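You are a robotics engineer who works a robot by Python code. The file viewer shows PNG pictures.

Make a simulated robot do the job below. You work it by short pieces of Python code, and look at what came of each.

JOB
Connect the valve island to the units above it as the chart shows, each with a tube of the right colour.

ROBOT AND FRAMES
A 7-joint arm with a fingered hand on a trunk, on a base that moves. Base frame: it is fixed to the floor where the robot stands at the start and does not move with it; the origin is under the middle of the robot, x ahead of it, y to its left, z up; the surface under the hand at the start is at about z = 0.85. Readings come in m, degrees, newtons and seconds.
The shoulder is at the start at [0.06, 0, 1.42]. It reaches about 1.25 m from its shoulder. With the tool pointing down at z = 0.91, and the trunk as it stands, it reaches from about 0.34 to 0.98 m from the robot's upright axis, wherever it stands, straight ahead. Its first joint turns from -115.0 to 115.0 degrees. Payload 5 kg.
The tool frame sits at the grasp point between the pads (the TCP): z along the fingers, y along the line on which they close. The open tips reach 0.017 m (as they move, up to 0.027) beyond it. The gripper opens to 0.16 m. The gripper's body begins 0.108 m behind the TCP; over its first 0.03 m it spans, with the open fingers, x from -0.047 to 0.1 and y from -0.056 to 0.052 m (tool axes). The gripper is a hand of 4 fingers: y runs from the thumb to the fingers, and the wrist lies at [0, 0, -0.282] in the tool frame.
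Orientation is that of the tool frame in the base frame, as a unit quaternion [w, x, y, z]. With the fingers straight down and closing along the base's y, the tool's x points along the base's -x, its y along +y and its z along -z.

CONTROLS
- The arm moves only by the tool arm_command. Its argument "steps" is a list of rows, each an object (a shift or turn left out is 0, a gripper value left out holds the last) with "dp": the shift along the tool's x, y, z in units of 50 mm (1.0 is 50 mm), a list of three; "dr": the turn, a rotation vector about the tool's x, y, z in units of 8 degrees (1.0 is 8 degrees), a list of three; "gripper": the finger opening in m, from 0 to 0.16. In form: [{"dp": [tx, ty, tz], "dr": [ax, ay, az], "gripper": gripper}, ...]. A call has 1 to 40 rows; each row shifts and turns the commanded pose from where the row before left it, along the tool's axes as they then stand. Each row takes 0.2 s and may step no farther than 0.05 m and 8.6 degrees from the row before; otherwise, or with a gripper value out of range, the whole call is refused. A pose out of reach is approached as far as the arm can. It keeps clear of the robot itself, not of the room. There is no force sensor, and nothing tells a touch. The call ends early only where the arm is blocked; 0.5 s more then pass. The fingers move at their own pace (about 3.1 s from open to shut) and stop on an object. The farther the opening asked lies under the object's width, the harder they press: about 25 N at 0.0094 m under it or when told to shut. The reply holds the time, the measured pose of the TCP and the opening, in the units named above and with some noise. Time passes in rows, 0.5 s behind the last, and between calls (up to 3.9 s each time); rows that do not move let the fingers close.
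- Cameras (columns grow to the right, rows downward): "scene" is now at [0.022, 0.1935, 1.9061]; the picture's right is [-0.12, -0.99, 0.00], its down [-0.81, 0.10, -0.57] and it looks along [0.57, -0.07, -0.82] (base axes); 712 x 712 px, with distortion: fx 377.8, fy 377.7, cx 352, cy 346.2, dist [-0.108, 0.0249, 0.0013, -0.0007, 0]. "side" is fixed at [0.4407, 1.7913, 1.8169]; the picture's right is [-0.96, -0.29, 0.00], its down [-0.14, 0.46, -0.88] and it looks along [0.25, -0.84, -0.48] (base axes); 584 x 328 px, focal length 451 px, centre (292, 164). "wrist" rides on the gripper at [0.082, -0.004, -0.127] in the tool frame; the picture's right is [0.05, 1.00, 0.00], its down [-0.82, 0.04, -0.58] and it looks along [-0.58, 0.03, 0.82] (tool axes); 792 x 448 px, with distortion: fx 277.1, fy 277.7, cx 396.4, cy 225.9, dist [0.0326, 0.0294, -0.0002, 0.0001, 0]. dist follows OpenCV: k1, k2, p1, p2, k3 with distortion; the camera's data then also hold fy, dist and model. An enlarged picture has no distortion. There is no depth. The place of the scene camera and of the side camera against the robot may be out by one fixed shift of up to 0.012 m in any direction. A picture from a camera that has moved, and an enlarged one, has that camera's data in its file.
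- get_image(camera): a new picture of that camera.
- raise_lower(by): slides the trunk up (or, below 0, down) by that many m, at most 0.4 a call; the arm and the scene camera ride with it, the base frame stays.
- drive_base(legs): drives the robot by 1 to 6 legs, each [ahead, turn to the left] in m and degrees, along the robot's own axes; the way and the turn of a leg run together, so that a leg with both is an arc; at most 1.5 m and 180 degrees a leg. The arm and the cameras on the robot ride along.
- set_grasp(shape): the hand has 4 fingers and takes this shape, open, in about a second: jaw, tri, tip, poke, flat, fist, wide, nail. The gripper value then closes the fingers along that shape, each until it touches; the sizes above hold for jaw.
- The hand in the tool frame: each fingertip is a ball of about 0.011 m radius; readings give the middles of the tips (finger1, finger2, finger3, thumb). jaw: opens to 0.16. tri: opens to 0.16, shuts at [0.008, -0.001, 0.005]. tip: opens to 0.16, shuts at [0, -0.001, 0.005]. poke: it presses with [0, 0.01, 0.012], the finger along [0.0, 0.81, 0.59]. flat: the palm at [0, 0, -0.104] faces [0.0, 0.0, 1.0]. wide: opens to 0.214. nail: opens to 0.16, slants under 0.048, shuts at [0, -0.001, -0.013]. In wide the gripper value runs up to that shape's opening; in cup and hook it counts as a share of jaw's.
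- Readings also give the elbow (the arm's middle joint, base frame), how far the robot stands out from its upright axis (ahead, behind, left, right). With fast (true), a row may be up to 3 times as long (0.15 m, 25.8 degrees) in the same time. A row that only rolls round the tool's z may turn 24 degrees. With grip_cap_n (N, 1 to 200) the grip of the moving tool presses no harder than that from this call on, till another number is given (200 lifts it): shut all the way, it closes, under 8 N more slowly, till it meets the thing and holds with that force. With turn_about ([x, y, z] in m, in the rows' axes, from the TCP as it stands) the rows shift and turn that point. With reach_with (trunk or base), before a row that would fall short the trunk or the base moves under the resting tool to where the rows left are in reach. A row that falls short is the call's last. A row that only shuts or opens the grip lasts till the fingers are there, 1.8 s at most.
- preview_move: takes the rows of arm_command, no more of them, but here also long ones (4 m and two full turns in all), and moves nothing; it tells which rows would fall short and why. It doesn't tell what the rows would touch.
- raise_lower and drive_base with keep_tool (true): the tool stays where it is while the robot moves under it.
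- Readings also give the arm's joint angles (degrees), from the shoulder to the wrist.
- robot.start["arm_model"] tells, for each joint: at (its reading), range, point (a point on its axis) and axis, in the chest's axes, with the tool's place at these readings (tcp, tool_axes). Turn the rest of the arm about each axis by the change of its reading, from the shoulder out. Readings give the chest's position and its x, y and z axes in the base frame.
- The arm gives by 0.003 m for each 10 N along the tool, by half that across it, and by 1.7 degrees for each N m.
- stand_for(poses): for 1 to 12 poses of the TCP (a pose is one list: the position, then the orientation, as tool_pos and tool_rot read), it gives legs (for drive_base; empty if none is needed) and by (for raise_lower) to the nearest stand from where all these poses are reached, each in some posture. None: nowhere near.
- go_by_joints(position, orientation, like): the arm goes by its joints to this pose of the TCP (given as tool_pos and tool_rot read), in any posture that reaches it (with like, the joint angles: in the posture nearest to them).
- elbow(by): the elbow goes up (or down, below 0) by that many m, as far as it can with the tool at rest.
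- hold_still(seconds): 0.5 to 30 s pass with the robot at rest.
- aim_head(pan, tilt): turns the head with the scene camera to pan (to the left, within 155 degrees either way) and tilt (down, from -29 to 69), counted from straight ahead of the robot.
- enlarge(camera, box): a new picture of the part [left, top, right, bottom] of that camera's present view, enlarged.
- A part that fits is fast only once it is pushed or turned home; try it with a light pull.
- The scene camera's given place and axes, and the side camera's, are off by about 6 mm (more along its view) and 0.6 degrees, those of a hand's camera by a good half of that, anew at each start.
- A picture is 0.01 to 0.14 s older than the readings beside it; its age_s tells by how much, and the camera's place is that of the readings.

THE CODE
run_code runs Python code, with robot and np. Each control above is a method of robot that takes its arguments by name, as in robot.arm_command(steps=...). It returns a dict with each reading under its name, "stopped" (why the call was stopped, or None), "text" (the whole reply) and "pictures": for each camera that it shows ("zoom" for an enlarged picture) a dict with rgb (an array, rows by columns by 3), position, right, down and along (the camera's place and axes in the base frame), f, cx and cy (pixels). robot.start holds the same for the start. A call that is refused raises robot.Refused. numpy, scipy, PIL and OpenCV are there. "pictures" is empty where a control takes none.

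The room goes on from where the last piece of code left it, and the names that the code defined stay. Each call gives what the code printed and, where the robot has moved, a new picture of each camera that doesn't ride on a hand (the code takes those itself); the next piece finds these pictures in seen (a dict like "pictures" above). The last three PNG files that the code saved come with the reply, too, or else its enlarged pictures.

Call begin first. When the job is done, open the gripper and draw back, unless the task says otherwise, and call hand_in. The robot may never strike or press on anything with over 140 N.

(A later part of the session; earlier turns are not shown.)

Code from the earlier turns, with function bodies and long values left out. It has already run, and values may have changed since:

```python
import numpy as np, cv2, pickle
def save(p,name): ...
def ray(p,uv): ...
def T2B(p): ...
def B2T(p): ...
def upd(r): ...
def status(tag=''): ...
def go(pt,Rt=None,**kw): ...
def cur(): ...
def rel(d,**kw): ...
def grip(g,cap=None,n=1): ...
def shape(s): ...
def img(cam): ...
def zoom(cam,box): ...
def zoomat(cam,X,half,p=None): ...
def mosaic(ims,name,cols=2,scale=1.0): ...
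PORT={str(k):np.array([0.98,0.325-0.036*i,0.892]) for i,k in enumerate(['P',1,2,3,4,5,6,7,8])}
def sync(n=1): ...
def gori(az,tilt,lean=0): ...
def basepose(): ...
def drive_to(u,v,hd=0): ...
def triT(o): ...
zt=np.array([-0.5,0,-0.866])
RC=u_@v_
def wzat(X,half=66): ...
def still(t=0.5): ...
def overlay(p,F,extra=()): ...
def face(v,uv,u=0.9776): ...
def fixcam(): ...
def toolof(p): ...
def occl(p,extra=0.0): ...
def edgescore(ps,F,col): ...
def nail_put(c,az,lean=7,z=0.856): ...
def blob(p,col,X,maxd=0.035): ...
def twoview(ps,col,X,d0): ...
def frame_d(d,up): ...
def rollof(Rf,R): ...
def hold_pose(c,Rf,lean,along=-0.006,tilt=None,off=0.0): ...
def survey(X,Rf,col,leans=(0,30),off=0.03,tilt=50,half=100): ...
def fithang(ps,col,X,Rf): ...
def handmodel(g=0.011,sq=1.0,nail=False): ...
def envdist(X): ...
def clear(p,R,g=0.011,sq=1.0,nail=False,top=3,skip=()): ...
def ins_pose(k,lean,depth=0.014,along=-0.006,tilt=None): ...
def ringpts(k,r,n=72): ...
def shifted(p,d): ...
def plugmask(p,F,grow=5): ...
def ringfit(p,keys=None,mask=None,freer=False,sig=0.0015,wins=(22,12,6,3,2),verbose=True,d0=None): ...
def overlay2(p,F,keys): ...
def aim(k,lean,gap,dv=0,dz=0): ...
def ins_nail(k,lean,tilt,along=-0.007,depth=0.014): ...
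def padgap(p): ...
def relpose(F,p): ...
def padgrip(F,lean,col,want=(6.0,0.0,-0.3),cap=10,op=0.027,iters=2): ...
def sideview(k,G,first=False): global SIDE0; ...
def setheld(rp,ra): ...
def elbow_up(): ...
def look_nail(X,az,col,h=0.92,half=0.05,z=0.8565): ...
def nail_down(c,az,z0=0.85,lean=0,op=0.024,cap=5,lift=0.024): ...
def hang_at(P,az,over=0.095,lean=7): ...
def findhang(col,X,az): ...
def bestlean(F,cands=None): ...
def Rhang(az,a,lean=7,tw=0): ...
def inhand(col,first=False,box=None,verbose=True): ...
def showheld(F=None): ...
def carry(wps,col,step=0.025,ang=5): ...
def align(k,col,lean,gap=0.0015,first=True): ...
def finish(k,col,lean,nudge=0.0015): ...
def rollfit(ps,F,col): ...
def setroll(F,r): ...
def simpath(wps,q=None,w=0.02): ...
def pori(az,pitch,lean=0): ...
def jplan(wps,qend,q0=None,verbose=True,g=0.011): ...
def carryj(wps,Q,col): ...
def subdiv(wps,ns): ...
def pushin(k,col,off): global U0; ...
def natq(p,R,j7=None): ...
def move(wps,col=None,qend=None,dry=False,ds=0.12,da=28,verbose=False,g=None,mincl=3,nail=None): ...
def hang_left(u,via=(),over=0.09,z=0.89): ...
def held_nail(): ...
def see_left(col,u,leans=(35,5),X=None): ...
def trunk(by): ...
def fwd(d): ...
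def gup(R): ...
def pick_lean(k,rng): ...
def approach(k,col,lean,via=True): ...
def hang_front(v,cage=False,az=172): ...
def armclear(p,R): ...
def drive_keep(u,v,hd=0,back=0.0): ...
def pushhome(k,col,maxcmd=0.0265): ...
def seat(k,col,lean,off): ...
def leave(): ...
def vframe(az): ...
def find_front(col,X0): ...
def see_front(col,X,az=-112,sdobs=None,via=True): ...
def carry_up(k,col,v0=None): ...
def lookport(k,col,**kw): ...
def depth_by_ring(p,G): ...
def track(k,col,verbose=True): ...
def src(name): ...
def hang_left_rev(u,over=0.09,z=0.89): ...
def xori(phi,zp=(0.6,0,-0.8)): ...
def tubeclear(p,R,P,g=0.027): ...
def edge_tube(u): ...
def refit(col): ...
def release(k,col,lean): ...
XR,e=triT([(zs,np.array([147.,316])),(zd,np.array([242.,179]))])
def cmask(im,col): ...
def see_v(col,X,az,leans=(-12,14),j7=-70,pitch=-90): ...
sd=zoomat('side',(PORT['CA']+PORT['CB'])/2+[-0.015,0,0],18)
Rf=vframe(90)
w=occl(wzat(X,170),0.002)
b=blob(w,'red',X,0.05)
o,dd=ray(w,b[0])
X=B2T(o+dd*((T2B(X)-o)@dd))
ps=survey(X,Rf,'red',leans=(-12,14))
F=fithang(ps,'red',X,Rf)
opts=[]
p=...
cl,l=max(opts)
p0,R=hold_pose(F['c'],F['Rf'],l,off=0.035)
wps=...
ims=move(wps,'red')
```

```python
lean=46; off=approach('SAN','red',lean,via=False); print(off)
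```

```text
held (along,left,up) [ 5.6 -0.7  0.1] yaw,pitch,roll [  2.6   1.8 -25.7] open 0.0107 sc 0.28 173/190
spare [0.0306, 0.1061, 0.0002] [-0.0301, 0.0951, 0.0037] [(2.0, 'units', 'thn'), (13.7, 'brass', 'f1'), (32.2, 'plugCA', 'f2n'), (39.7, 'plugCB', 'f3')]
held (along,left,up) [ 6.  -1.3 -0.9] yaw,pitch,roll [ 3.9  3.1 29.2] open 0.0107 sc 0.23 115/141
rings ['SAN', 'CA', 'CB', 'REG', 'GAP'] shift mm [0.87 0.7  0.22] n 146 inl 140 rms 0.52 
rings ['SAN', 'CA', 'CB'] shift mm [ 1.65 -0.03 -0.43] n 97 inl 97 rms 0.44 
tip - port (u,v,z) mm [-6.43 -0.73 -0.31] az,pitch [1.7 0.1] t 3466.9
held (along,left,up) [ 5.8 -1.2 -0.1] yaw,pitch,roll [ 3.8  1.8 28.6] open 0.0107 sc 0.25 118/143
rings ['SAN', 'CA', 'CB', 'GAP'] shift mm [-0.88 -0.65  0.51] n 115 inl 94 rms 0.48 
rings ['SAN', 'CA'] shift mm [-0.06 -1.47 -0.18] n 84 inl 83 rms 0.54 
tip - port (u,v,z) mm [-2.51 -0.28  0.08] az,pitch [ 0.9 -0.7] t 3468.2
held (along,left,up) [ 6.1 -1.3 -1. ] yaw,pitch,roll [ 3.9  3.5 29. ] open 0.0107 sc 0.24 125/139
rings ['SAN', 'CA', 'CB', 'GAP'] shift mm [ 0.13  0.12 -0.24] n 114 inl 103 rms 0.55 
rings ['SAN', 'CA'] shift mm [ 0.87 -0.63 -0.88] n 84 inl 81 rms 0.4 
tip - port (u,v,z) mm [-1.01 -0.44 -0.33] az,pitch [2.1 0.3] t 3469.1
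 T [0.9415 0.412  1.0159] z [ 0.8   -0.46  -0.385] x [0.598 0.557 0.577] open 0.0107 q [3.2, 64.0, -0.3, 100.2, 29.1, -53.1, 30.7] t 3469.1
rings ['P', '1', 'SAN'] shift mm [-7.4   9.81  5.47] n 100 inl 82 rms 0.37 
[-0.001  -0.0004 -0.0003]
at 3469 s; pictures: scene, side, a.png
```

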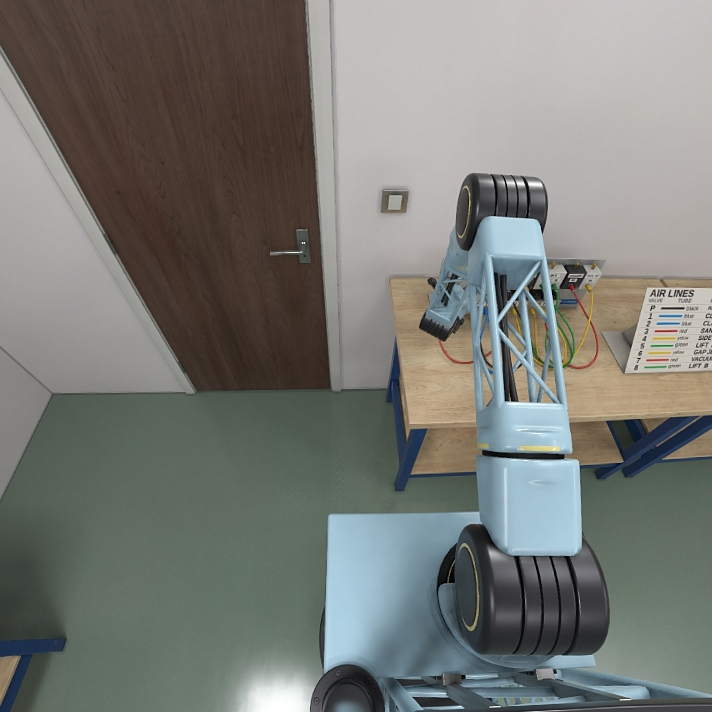

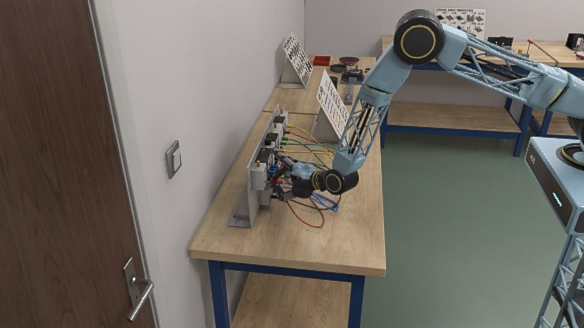

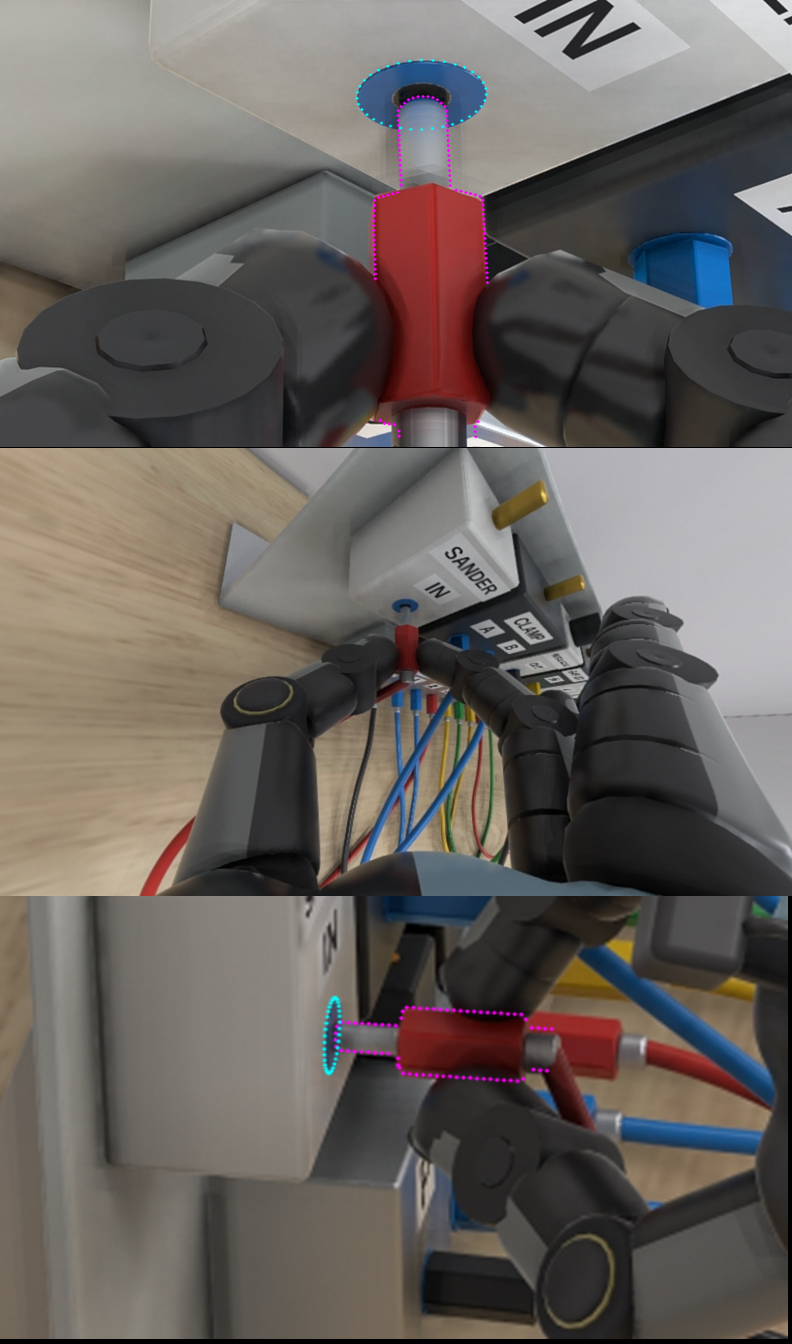

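```python
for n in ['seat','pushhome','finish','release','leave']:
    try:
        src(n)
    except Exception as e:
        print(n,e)
print(lean,off)
status()
```

```text
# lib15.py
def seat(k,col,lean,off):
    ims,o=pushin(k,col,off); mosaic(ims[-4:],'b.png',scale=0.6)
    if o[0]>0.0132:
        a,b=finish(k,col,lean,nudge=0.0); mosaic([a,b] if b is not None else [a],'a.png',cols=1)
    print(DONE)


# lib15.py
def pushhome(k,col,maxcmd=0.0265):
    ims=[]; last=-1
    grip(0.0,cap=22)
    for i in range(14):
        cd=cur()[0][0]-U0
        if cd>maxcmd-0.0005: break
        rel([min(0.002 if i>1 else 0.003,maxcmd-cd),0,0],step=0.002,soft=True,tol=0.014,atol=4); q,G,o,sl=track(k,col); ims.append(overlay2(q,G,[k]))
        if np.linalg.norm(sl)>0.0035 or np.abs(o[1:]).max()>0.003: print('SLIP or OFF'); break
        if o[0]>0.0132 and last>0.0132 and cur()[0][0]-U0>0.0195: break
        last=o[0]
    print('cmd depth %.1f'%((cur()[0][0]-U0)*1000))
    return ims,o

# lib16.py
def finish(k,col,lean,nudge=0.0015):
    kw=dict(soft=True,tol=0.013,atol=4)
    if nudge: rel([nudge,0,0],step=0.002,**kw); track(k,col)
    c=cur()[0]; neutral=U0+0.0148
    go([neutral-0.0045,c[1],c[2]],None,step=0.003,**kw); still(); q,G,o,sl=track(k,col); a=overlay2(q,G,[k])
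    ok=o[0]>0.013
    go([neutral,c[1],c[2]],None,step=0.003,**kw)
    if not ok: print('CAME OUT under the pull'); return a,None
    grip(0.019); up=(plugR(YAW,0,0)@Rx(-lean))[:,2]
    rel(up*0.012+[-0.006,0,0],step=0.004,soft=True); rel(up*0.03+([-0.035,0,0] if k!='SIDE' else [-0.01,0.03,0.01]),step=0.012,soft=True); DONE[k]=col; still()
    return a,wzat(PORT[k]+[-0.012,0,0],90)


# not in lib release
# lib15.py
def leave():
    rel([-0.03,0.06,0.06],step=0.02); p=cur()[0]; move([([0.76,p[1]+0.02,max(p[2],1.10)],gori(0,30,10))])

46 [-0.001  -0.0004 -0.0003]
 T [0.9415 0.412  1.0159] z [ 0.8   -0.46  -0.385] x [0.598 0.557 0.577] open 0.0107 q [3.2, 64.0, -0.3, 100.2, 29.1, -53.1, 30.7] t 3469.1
at 3469 s; pictures: none, as the robot has not moved
```

```python
seat('SAN','red',lean,off)
```

```text
depth 2.7 own ring 1.4 (0.26) tip v,z [-1.7 -1.6] az,pitch [-0.9 -1.9] slip [-0.1  0.1  0.2] cmd 3.0 sc 0.30 open 0.0106
depth 5.9? own ring 6.2 (0.24) tip v,z [-2.3 -2. ] az,pitch [-0.8  0.8] slip [-0.2  0.1 -0.1] cmd 7.5 sc 0.33 open 0.0107
depth 8.6? own ring 7.7 (0.26) tip v,z [-2.  -0.2] az,pitch [-0.1  1.1] slip [-0.5  0.2  0.2] cmd 10.5 sc 0.28 open 0.0099
depth 7.3? own ring 8.8 (0.30) tip v,z [-0.4 -0.6] az,pitch [-0.6  1. ] slip [-1.   1.1  0.8] cmd 13.5 sc 0.31 open 0.0099
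depth 8.7? own ring 9.5 (0.33) tip v,z [-1.4 -1.1] az,pitch [-0.7  2. ] slip [-1.2  0.9  1.1] cmd 15.5 sc 0.39 open 0.0099
no rings
depth 12.5? own ring 13.6 (0.28) tip v,z [0.  1.4] az,pitch [1.9 3.7] slip [-1.2  1.   1. ] cmd 17.5 sc 0.31 open 0.0099
no rings
depth 12.9? own ring 13.8 (0.28) tip v,z [-0.2  0.9] az,pitch [1.3 2.8] slip [-1.4  0.9  1. ] cmd 19.5 sc 0.32 open 0.0099
no rings
depth 13.3? own ring 13.9 (0.26) tip v,z [-1.   0.7] az,pitch [2.1 3. ] slip [-1.2 -0.1  0.3] cmd 21.5 sc 0.37 open 0.01
cmd depth 21.5
no rings
depth 13.0? own ring 13.9 (0.27) tip v,z [0.8 0.3] az,pitch [2.4 3.6] slip [-0.1  0.3  0.2] cmd 10.3 sc 0.38 open 0.0097
{'8': 'green', '7': 'red', 'VAC': 'red', '6': 'yellow', '5': 'green', 'LB': 'green', '4': 'yellow', 'LA': 'green', 'SIDE': 'yellow', '3': 'red', '2': 'blue', '1': 'blue', 'P': 'black', 'GAP': 'yellow', 'REG': 'black', 'CB': 'blue', 'CA': 'blue', 'SAN': 'red'}
at 3481 s; pictures: scene, side, b.png, a.png
```

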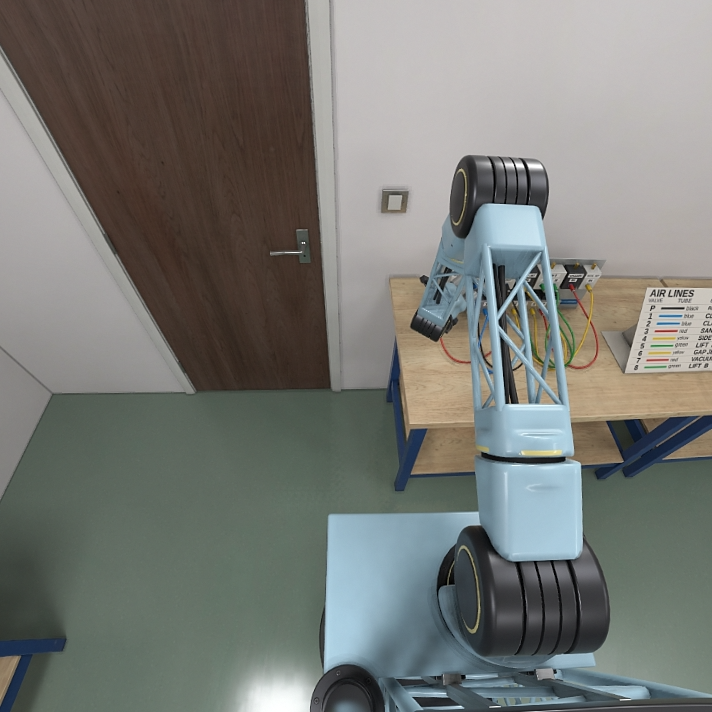

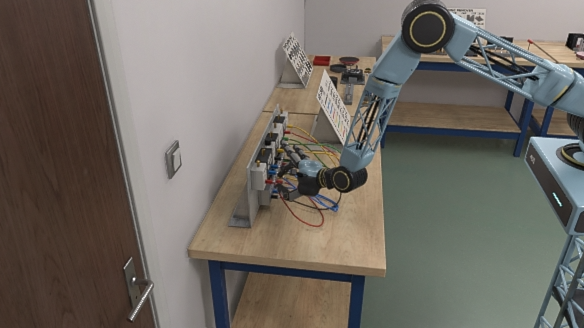

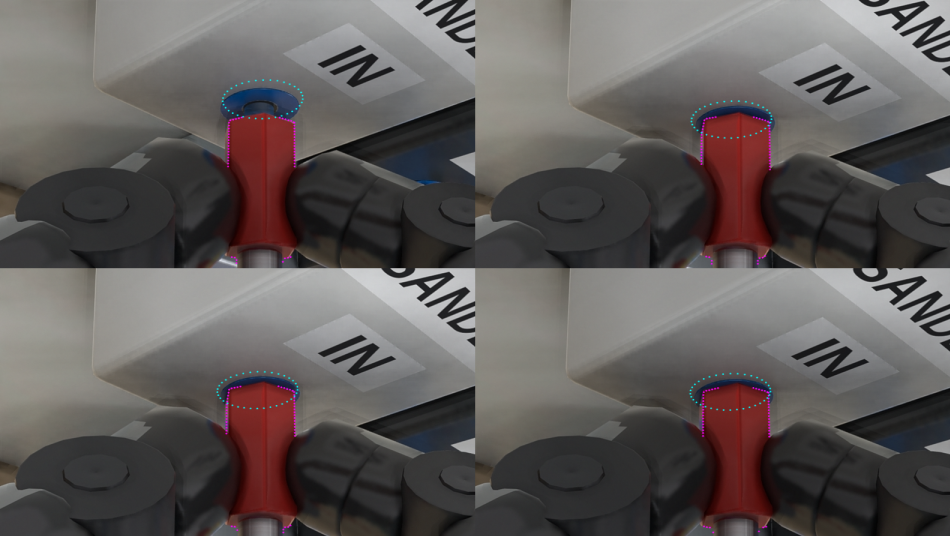

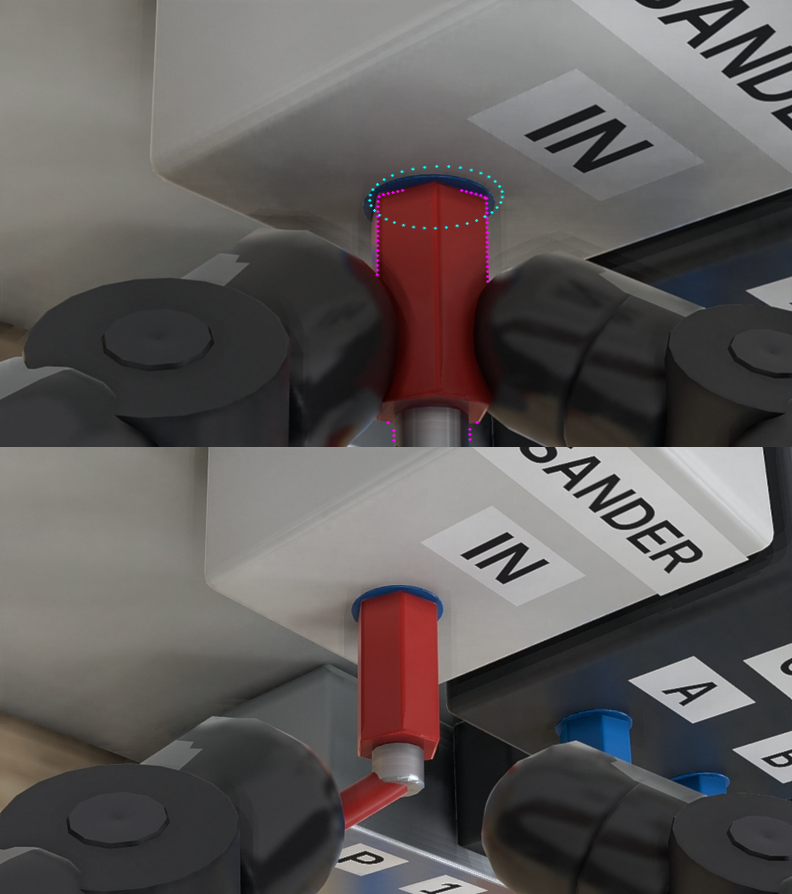

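```python
status()
a=img('wrist'); 
b=zoomat('side',PORT['SAN']+[-0.04,0,0],70)
print(type(a),type(b))
save(a,'a.png'); save(b,'b.png')
```

```text
T [0.9178 0.4417 1.0442] z [ 0.8   -0.46  -0.385] x [0.598 0.557 0.577] open 0.0193 q [1.2, 59.9, 0.5, 105.8, 31.5, -55.0, 30.3] t 3481.4
<class 'dict'> <class 'dict'>
at 3481 s; pictures: a.png, b.png
```

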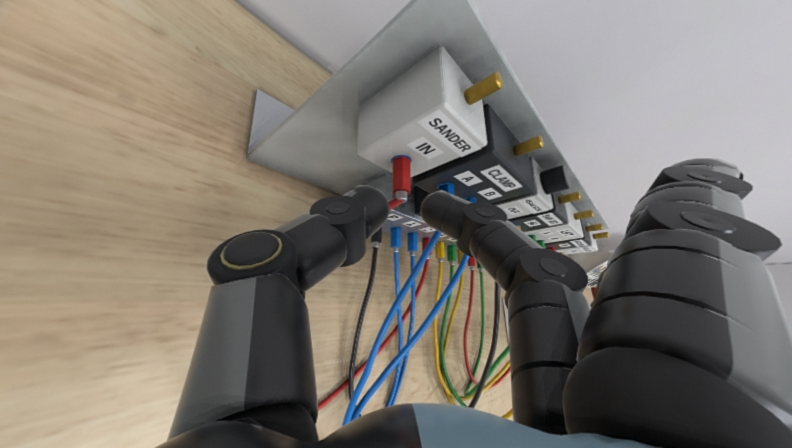

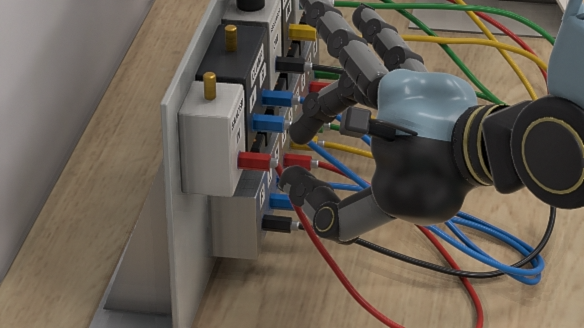

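```python
rel([-0.025,0.0,0.035],step=0.012); still()
b=zoomat('side',PORT['SAN']+[-0.04,0,0],70); save(b,'b.png')
rel([-0.03,0.02,0.04],step=0.015); still()
a=zoomat('side',PORT['SAN']+[-0.04,0,0],70); save(a,'a.png'); status()
```

```text
T [0.8618 0.4642 1.1209] z [ 0.8   -0.46  -0.385] x [0.598 0.557 0.577] open 0.0193 q [-0.2, 49.4, 1.1, 117.8, 33.1, -56.7, 30.3] t 3484.7
at 3485 s; pictures: scene, side, b.png, a.png
```

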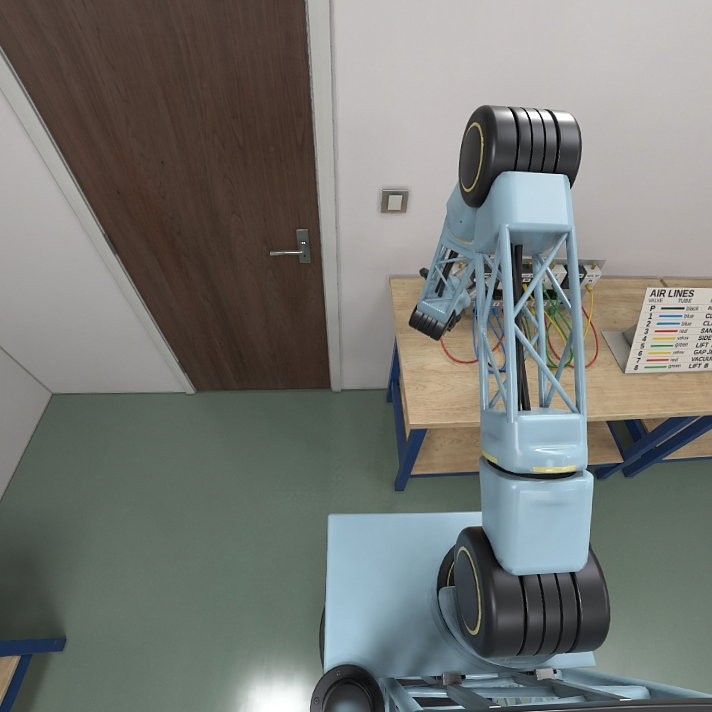

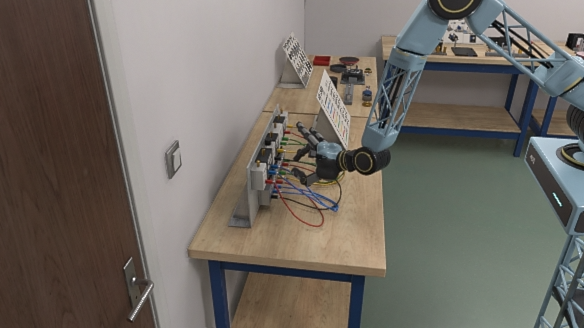

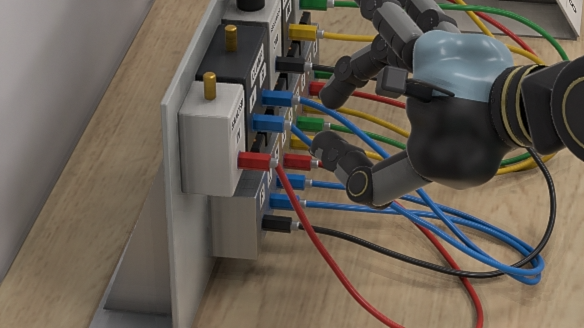

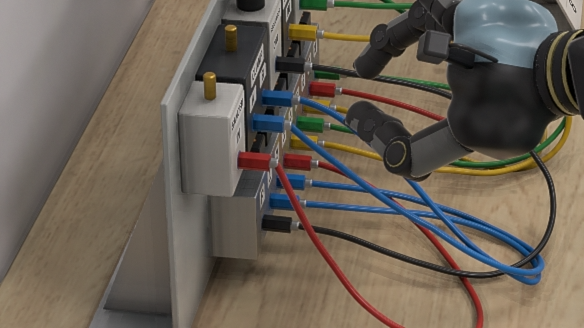

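```python
import inspect
move([([0.80,0.48,1.20],cur()[1]),([0.70,0.50,1.25],gori(0,30,10))]); status(); print(basepose())
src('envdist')
import glob,re
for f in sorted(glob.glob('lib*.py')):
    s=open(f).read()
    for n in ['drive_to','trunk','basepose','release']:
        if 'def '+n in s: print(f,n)
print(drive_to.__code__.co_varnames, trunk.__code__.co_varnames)
```

```text
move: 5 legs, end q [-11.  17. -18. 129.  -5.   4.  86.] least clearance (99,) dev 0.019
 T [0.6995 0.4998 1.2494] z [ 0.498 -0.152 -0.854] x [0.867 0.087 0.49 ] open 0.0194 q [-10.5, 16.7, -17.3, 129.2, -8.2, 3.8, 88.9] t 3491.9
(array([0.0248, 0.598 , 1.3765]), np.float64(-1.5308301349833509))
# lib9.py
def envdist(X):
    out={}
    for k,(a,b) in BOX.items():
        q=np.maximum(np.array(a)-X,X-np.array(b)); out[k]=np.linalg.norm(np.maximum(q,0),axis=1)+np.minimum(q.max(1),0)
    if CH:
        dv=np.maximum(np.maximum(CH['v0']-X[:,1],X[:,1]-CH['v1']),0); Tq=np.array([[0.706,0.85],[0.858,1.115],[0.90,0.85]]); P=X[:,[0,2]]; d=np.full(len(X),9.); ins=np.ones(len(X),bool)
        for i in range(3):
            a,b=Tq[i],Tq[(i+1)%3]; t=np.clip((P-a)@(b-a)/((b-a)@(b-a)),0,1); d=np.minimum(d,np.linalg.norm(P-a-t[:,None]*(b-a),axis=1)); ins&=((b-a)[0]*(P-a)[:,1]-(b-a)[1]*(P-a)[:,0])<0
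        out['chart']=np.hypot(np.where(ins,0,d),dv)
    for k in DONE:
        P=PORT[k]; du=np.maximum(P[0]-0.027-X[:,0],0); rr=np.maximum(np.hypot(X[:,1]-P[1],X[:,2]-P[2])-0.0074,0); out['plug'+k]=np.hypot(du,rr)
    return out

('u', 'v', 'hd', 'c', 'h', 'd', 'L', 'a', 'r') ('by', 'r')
at 3492 s; pictures: scene, side
```

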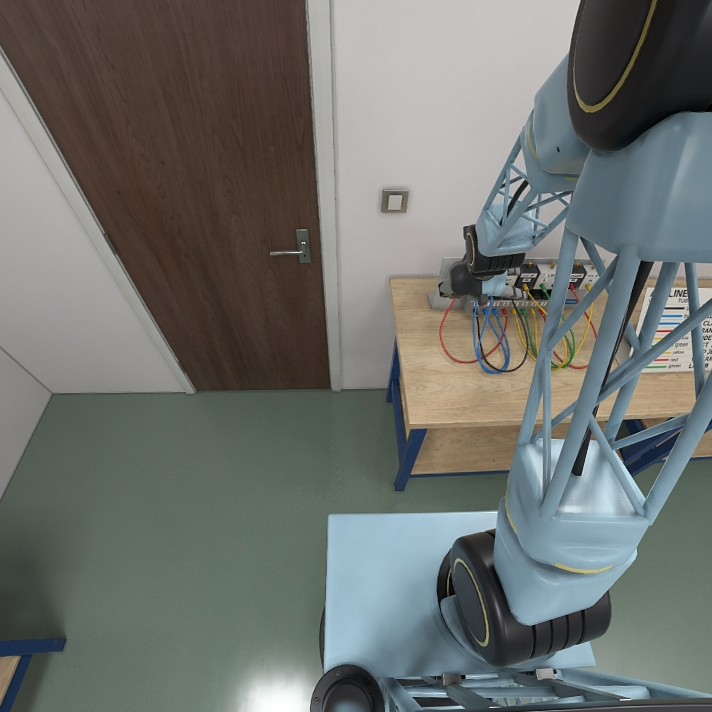

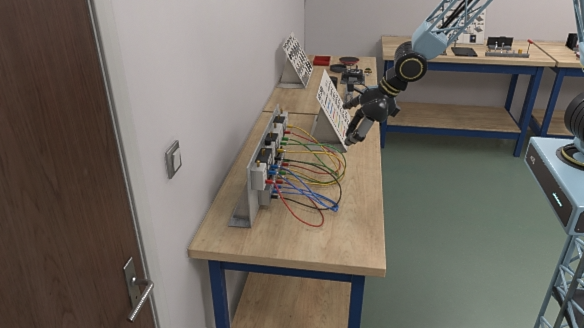

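```python
import dis
trunk(0.095); status(); print(basepose())
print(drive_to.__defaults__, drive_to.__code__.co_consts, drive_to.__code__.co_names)
```

```text
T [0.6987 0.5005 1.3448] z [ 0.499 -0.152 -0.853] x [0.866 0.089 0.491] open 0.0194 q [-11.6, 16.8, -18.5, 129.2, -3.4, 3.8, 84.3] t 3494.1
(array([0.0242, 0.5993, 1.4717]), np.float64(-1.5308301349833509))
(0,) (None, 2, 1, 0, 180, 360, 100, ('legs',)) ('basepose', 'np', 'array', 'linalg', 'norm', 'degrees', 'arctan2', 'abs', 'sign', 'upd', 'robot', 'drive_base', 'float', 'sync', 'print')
at 3494 s; pictures: scene, side
```

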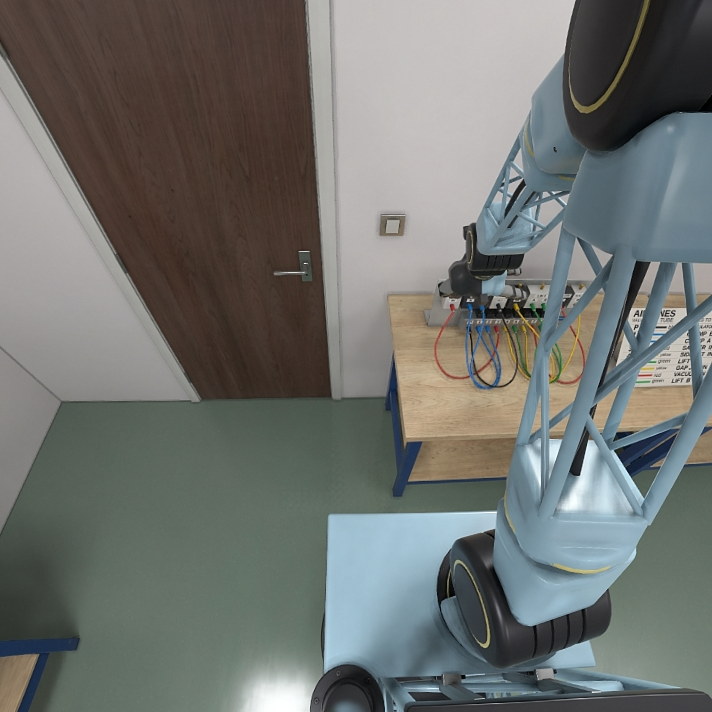

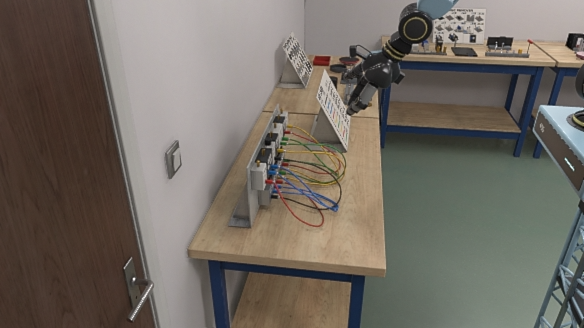

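```python
drive_to(0.025,-0.09,0); status(); print(basepose())
```

```text
(array([ 0.0163, -0.07  ,  1.4699]), np.float64(-1.4903241967441052))
 T [ 0.6912 -0.1676  1.3457] z [ 0.498 -0.15  -0.854] x [0.867 0.089 0.49 ] open 0.0194 q [-11.3, 16.8, -18.2, 129.2, -3.2, 3.9, 84.0] t 3506.1
(array([ 0.0163, -0.07  ,  1.4699]), np.float64(-1.4903241967441052))
at 3506 s; pictures: scene, side
```

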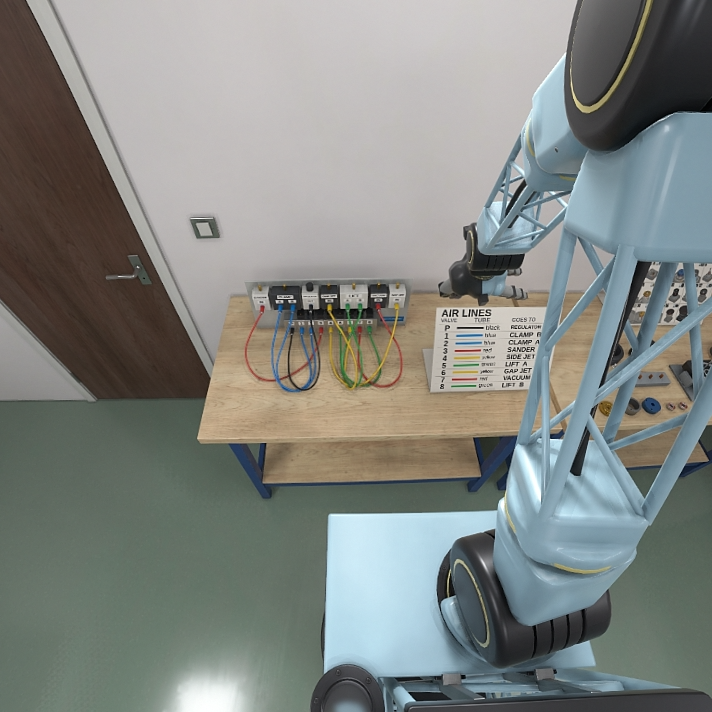

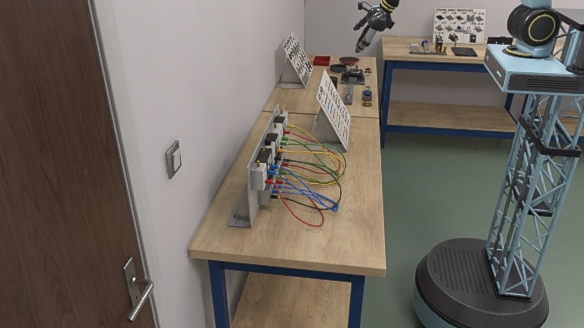

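```python
a=zoom('scene',[235,240,425,430]); save(a,'a.png')
b=zoom('scene',[405,285,555,435]); save(b,'b.png')
from PIL import Image
s=robot.start['pictures']; print(s.keys())
im=np.vstack([np.array(Image.fromarray(s['side']['rgb'][30:200,200:420]).resize((880,680),Image.LANCZOS))])
Image.fromarray(im).save('c.png')
```

```text
dict_keys(['scene', 'wrist', 'side'])
at 3506 s; pictures: a.png, b.png, c.png
```

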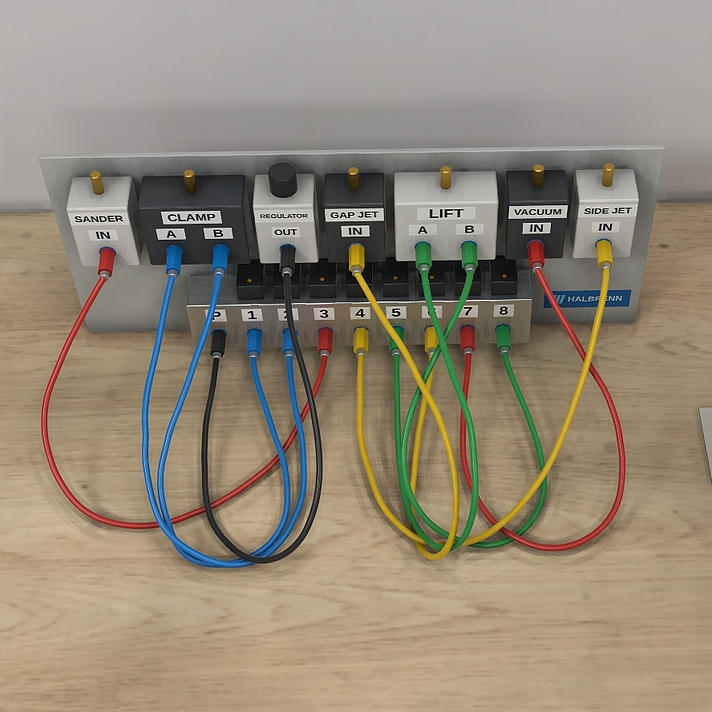

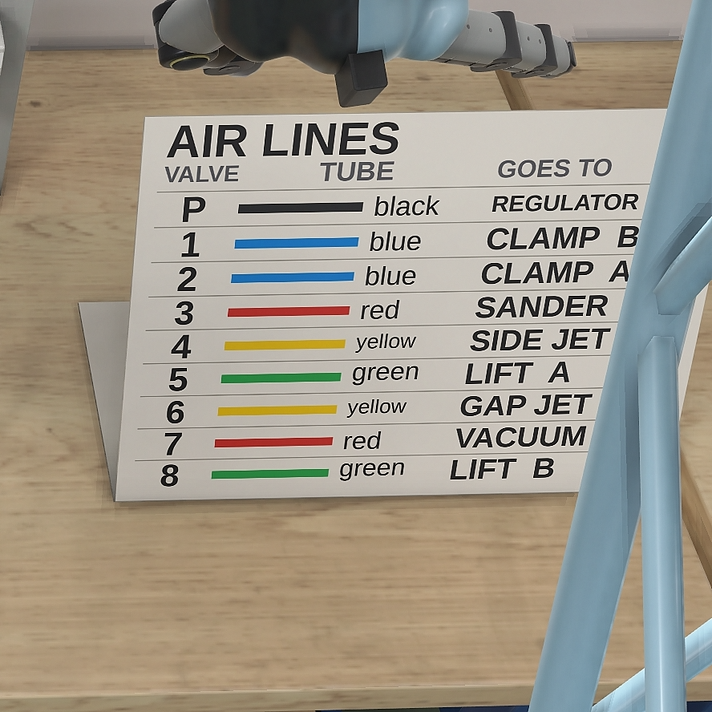

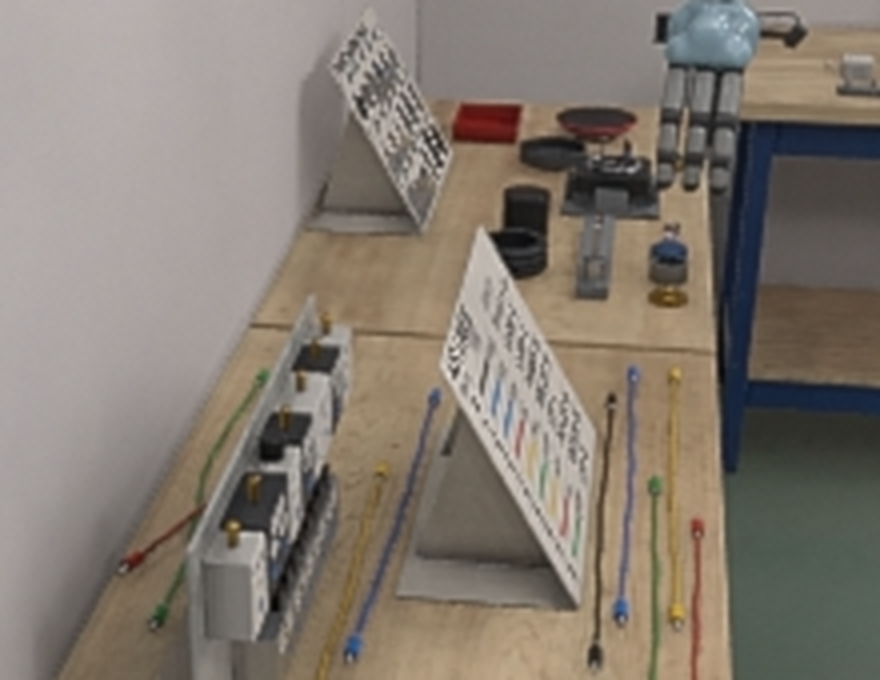

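```python
upd(robot.drive_base(legs=[[0.145,0.0]])); sync(); print(basepose())
shape('jaw'); grip(0.06,cap=15); status()
G=np.array([0.8405,-0.369,1.083]); zt=np.array(zt)
print(natq(G-0.12*zt,RC).round(0), natq(G,RC).round(0), natq(G+[0,0.27,0],RC).round(0))
move([(G-0.16*zt+[0,0,0.04],RC)],dry=True,verbose=True)
```

```text
(array([ 0.1627, -0.0742,  1.4719]), np.float64(-1.6345966871118494))
 T [ 0.8377 -0.173   1.3452] z [ 0.5   -0.15  -0.853] x [0.866 0.089 0.492] open 0.0587 q [-11.2, 16.8, -18.2, 129.2, -3.2, 3.9, 84.0] t 3511.7
[ 17.  63.  -2.  61.  -8.  84. -17.] [ 18.  66.  -2.  72.  -9.  71. -16.] [ 0. 61. -0. 84. -1. 65. -1.]
[ 0.858 -0.223  1.324] [ 16.  23.   2. 116.  14.  25.  37.] err 0.0000 dev 0.009 3 deg (99,)
[ 0.879 -0.271  1.303] [19. 34.  1. 98.  9. 49. 18.] err 0.0000 dev 0.005 1 deg (99,)
[ 0.9   -0.32   1.282] [19. 47. -0. 78.  1. 72.  1.] err 0.0000 dev 0.003 1 deg (99,)
[ 0.92  -0.369  1.262] [ 17.  61.  -1.  56.  -9.  92. -18.] err 0.0000 dev 0.003 1 deg (84.5, 'wall', 'wrist')
move: 4 legs, end q [ 17.  61.  -1.  56.  -9.  92. -18.] least clearance (84.5, 'wall', 'wrist') dev 0.008
at 3512 s; pictures: scene, side
```

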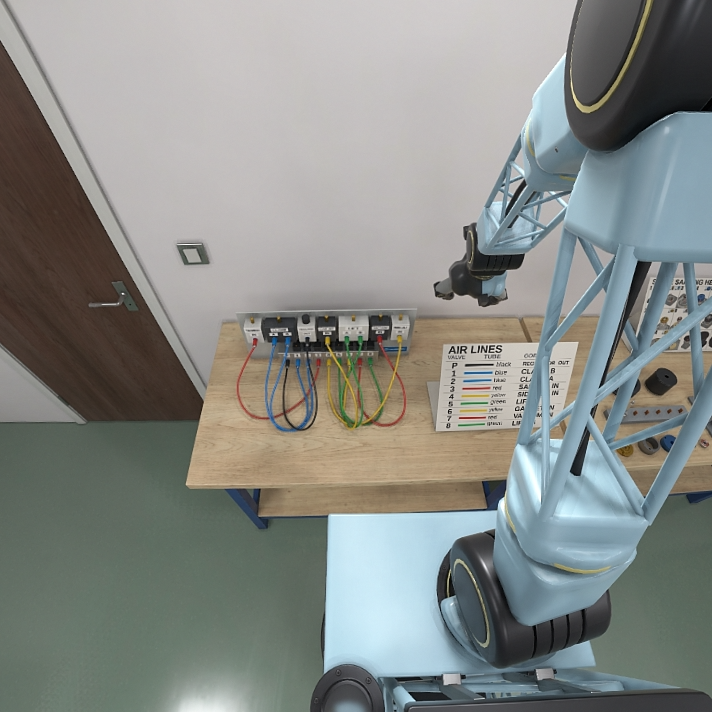

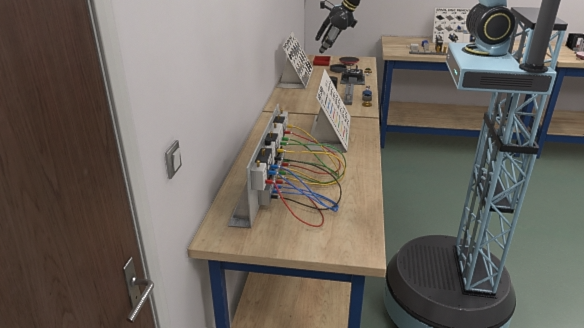

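```python
move([(G-0.12*zt+[0,0,0.03],RC),(G-0.12*zt,RC)]); still(); status()
a=img('wrist'); save(a,'a.png')
b=zoomat('side',G-0.03*zt,60); save(b,'b.png')
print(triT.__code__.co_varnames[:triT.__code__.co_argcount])
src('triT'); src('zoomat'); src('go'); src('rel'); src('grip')
```

```text
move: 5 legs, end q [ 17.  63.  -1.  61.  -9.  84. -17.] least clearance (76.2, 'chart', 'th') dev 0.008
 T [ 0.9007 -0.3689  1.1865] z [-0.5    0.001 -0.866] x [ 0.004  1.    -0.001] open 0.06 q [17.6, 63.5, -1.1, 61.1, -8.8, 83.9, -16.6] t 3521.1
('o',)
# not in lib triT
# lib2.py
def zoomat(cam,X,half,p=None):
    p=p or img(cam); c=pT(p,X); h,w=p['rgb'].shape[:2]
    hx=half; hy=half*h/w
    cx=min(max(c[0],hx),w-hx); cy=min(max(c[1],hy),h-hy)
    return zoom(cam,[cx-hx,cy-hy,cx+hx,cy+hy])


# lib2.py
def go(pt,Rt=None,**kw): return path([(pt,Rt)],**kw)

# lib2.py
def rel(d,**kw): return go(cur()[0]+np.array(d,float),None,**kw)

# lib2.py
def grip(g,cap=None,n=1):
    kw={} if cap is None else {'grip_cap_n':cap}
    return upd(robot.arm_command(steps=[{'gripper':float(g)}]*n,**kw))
at 3521 s; pictures: scene, side, a.png, b.png
```

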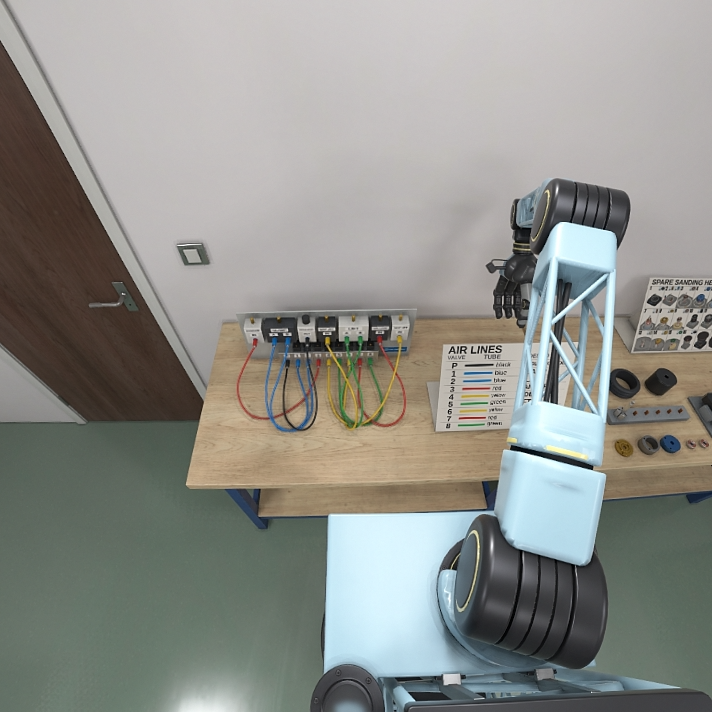

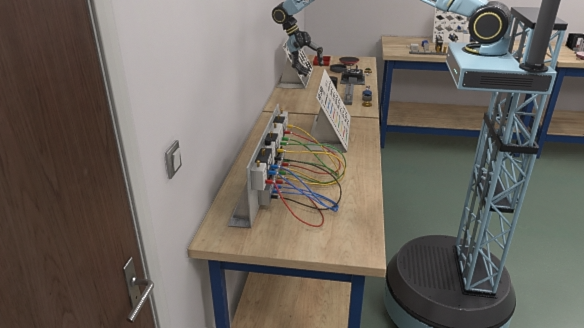

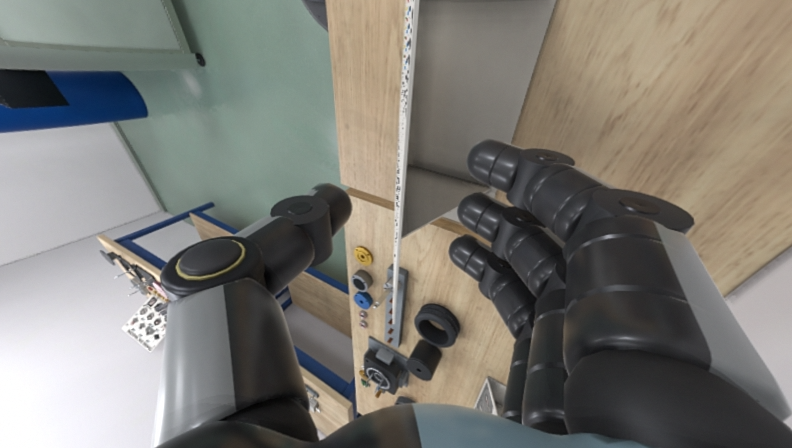

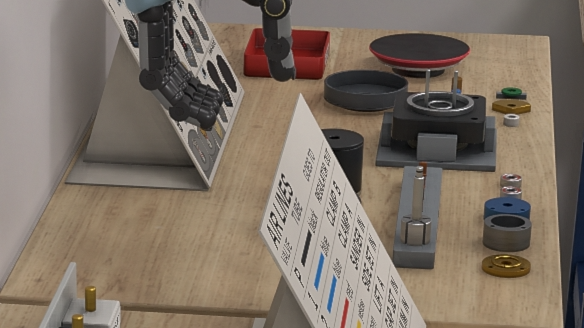

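```python
ref_side=zoom('side',[240,50,400,230]); save(ref_side,'c.png')
go(G-0.05*zt,None,step=0.015); grip(0.04); go(G,None,step=0.01); still()
a1=img('wrist')
grip(0.0,cap=15,n=2); grip(0.0,cap=30); still(); status()
a=img('wrist'); mosaic([a1['rgb'],a['rgb']],'a.png',cols=1)
b=zoomat('side',G+[0,0.1,-0.1],90); save(b,'b.png')
```

```text
T [ 0.8401 -0.37    1.0837] z [-0.499  0.002 -0.867] x [ 0.004  1.    -0.   ] open 0.0002 q [18.6, 65.5, -1.8, 72.4, -9.3, 70.4, -15.8] t 3529.8
at 3530 s; pictures: scene, side, c.png, a.png, b.png
```

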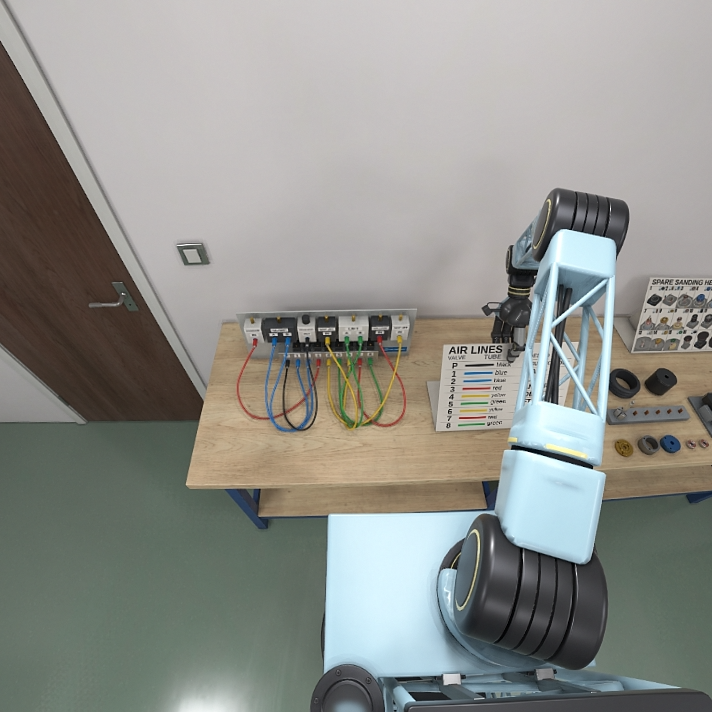

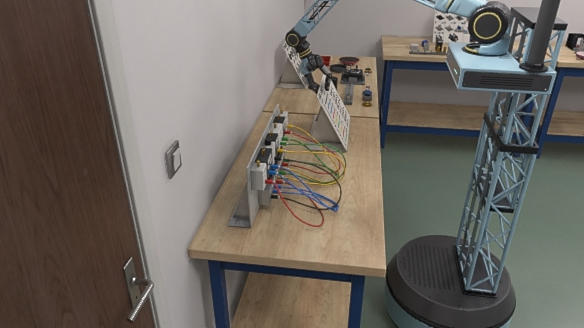

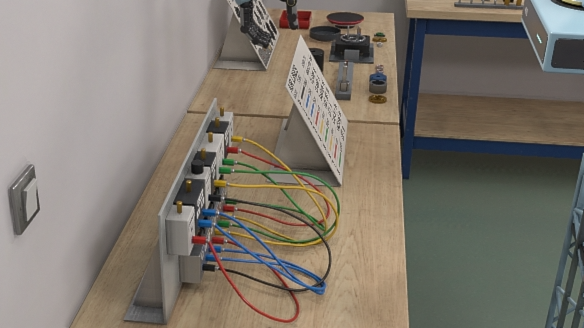

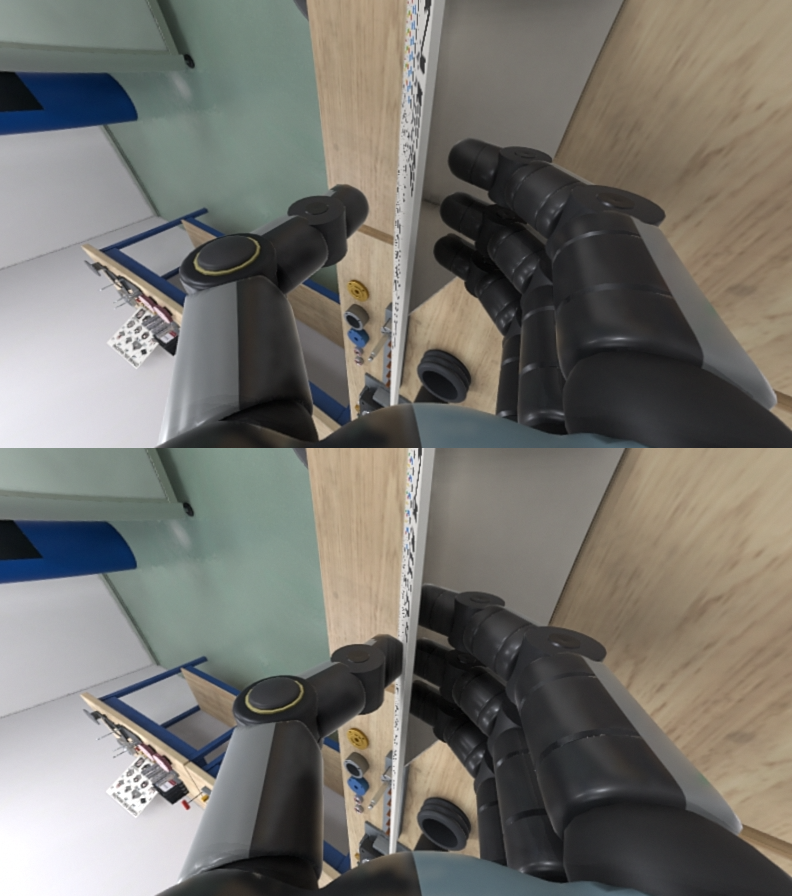

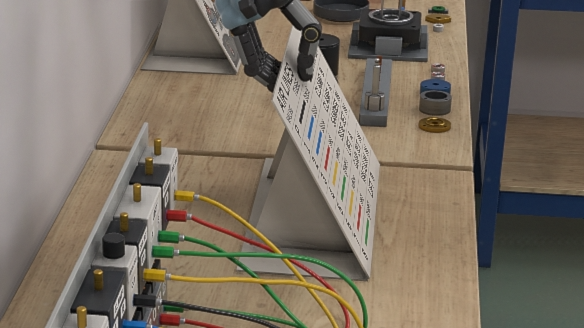

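```python
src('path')
G0=cur()[0].copy(); print(G0)
go(G0+[-0.003,0,0.003],None,step=0.003,soft=True)
go(G0+[-0.003,0.07,0.003],None,step=0.007,soft=True); still(); status()
a=zoomat('side',np.array([0.8,-0.02,0.93]),70); save(a,'a.png')
b=zoom('scene',[300,290,520,510]); save(b,'b.png')
```

```text
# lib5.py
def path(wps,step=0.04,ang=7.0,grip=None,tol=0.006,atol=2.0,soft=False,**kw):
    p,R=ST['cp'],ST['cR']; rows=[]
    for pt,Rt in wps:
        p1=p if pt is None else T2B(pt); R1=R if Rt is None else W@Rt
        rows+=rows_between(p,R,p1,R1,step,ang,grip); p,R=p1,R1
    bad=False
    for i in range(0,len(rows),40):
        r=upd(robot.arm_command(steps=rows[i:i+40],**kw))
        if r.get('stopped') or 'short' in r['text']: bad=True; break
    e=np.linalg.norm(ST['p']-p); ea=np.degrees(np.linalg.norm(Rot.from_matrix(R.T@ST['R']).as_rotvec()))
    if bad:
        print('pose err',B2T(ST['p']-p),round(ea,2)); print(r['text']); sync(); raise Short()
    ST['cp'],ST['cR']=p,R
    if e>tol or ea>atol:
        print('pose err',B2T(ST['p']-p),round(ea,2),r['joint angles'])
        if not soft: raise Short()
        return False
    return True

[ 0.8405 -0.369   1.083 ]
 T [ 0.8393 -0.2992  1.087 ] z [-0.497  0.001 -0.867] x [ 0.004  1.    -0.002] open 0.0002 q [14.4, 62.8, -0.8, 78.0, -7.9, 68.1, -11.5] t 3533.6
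at 3534 s; pictures: scene, side, a.png, b.png
```

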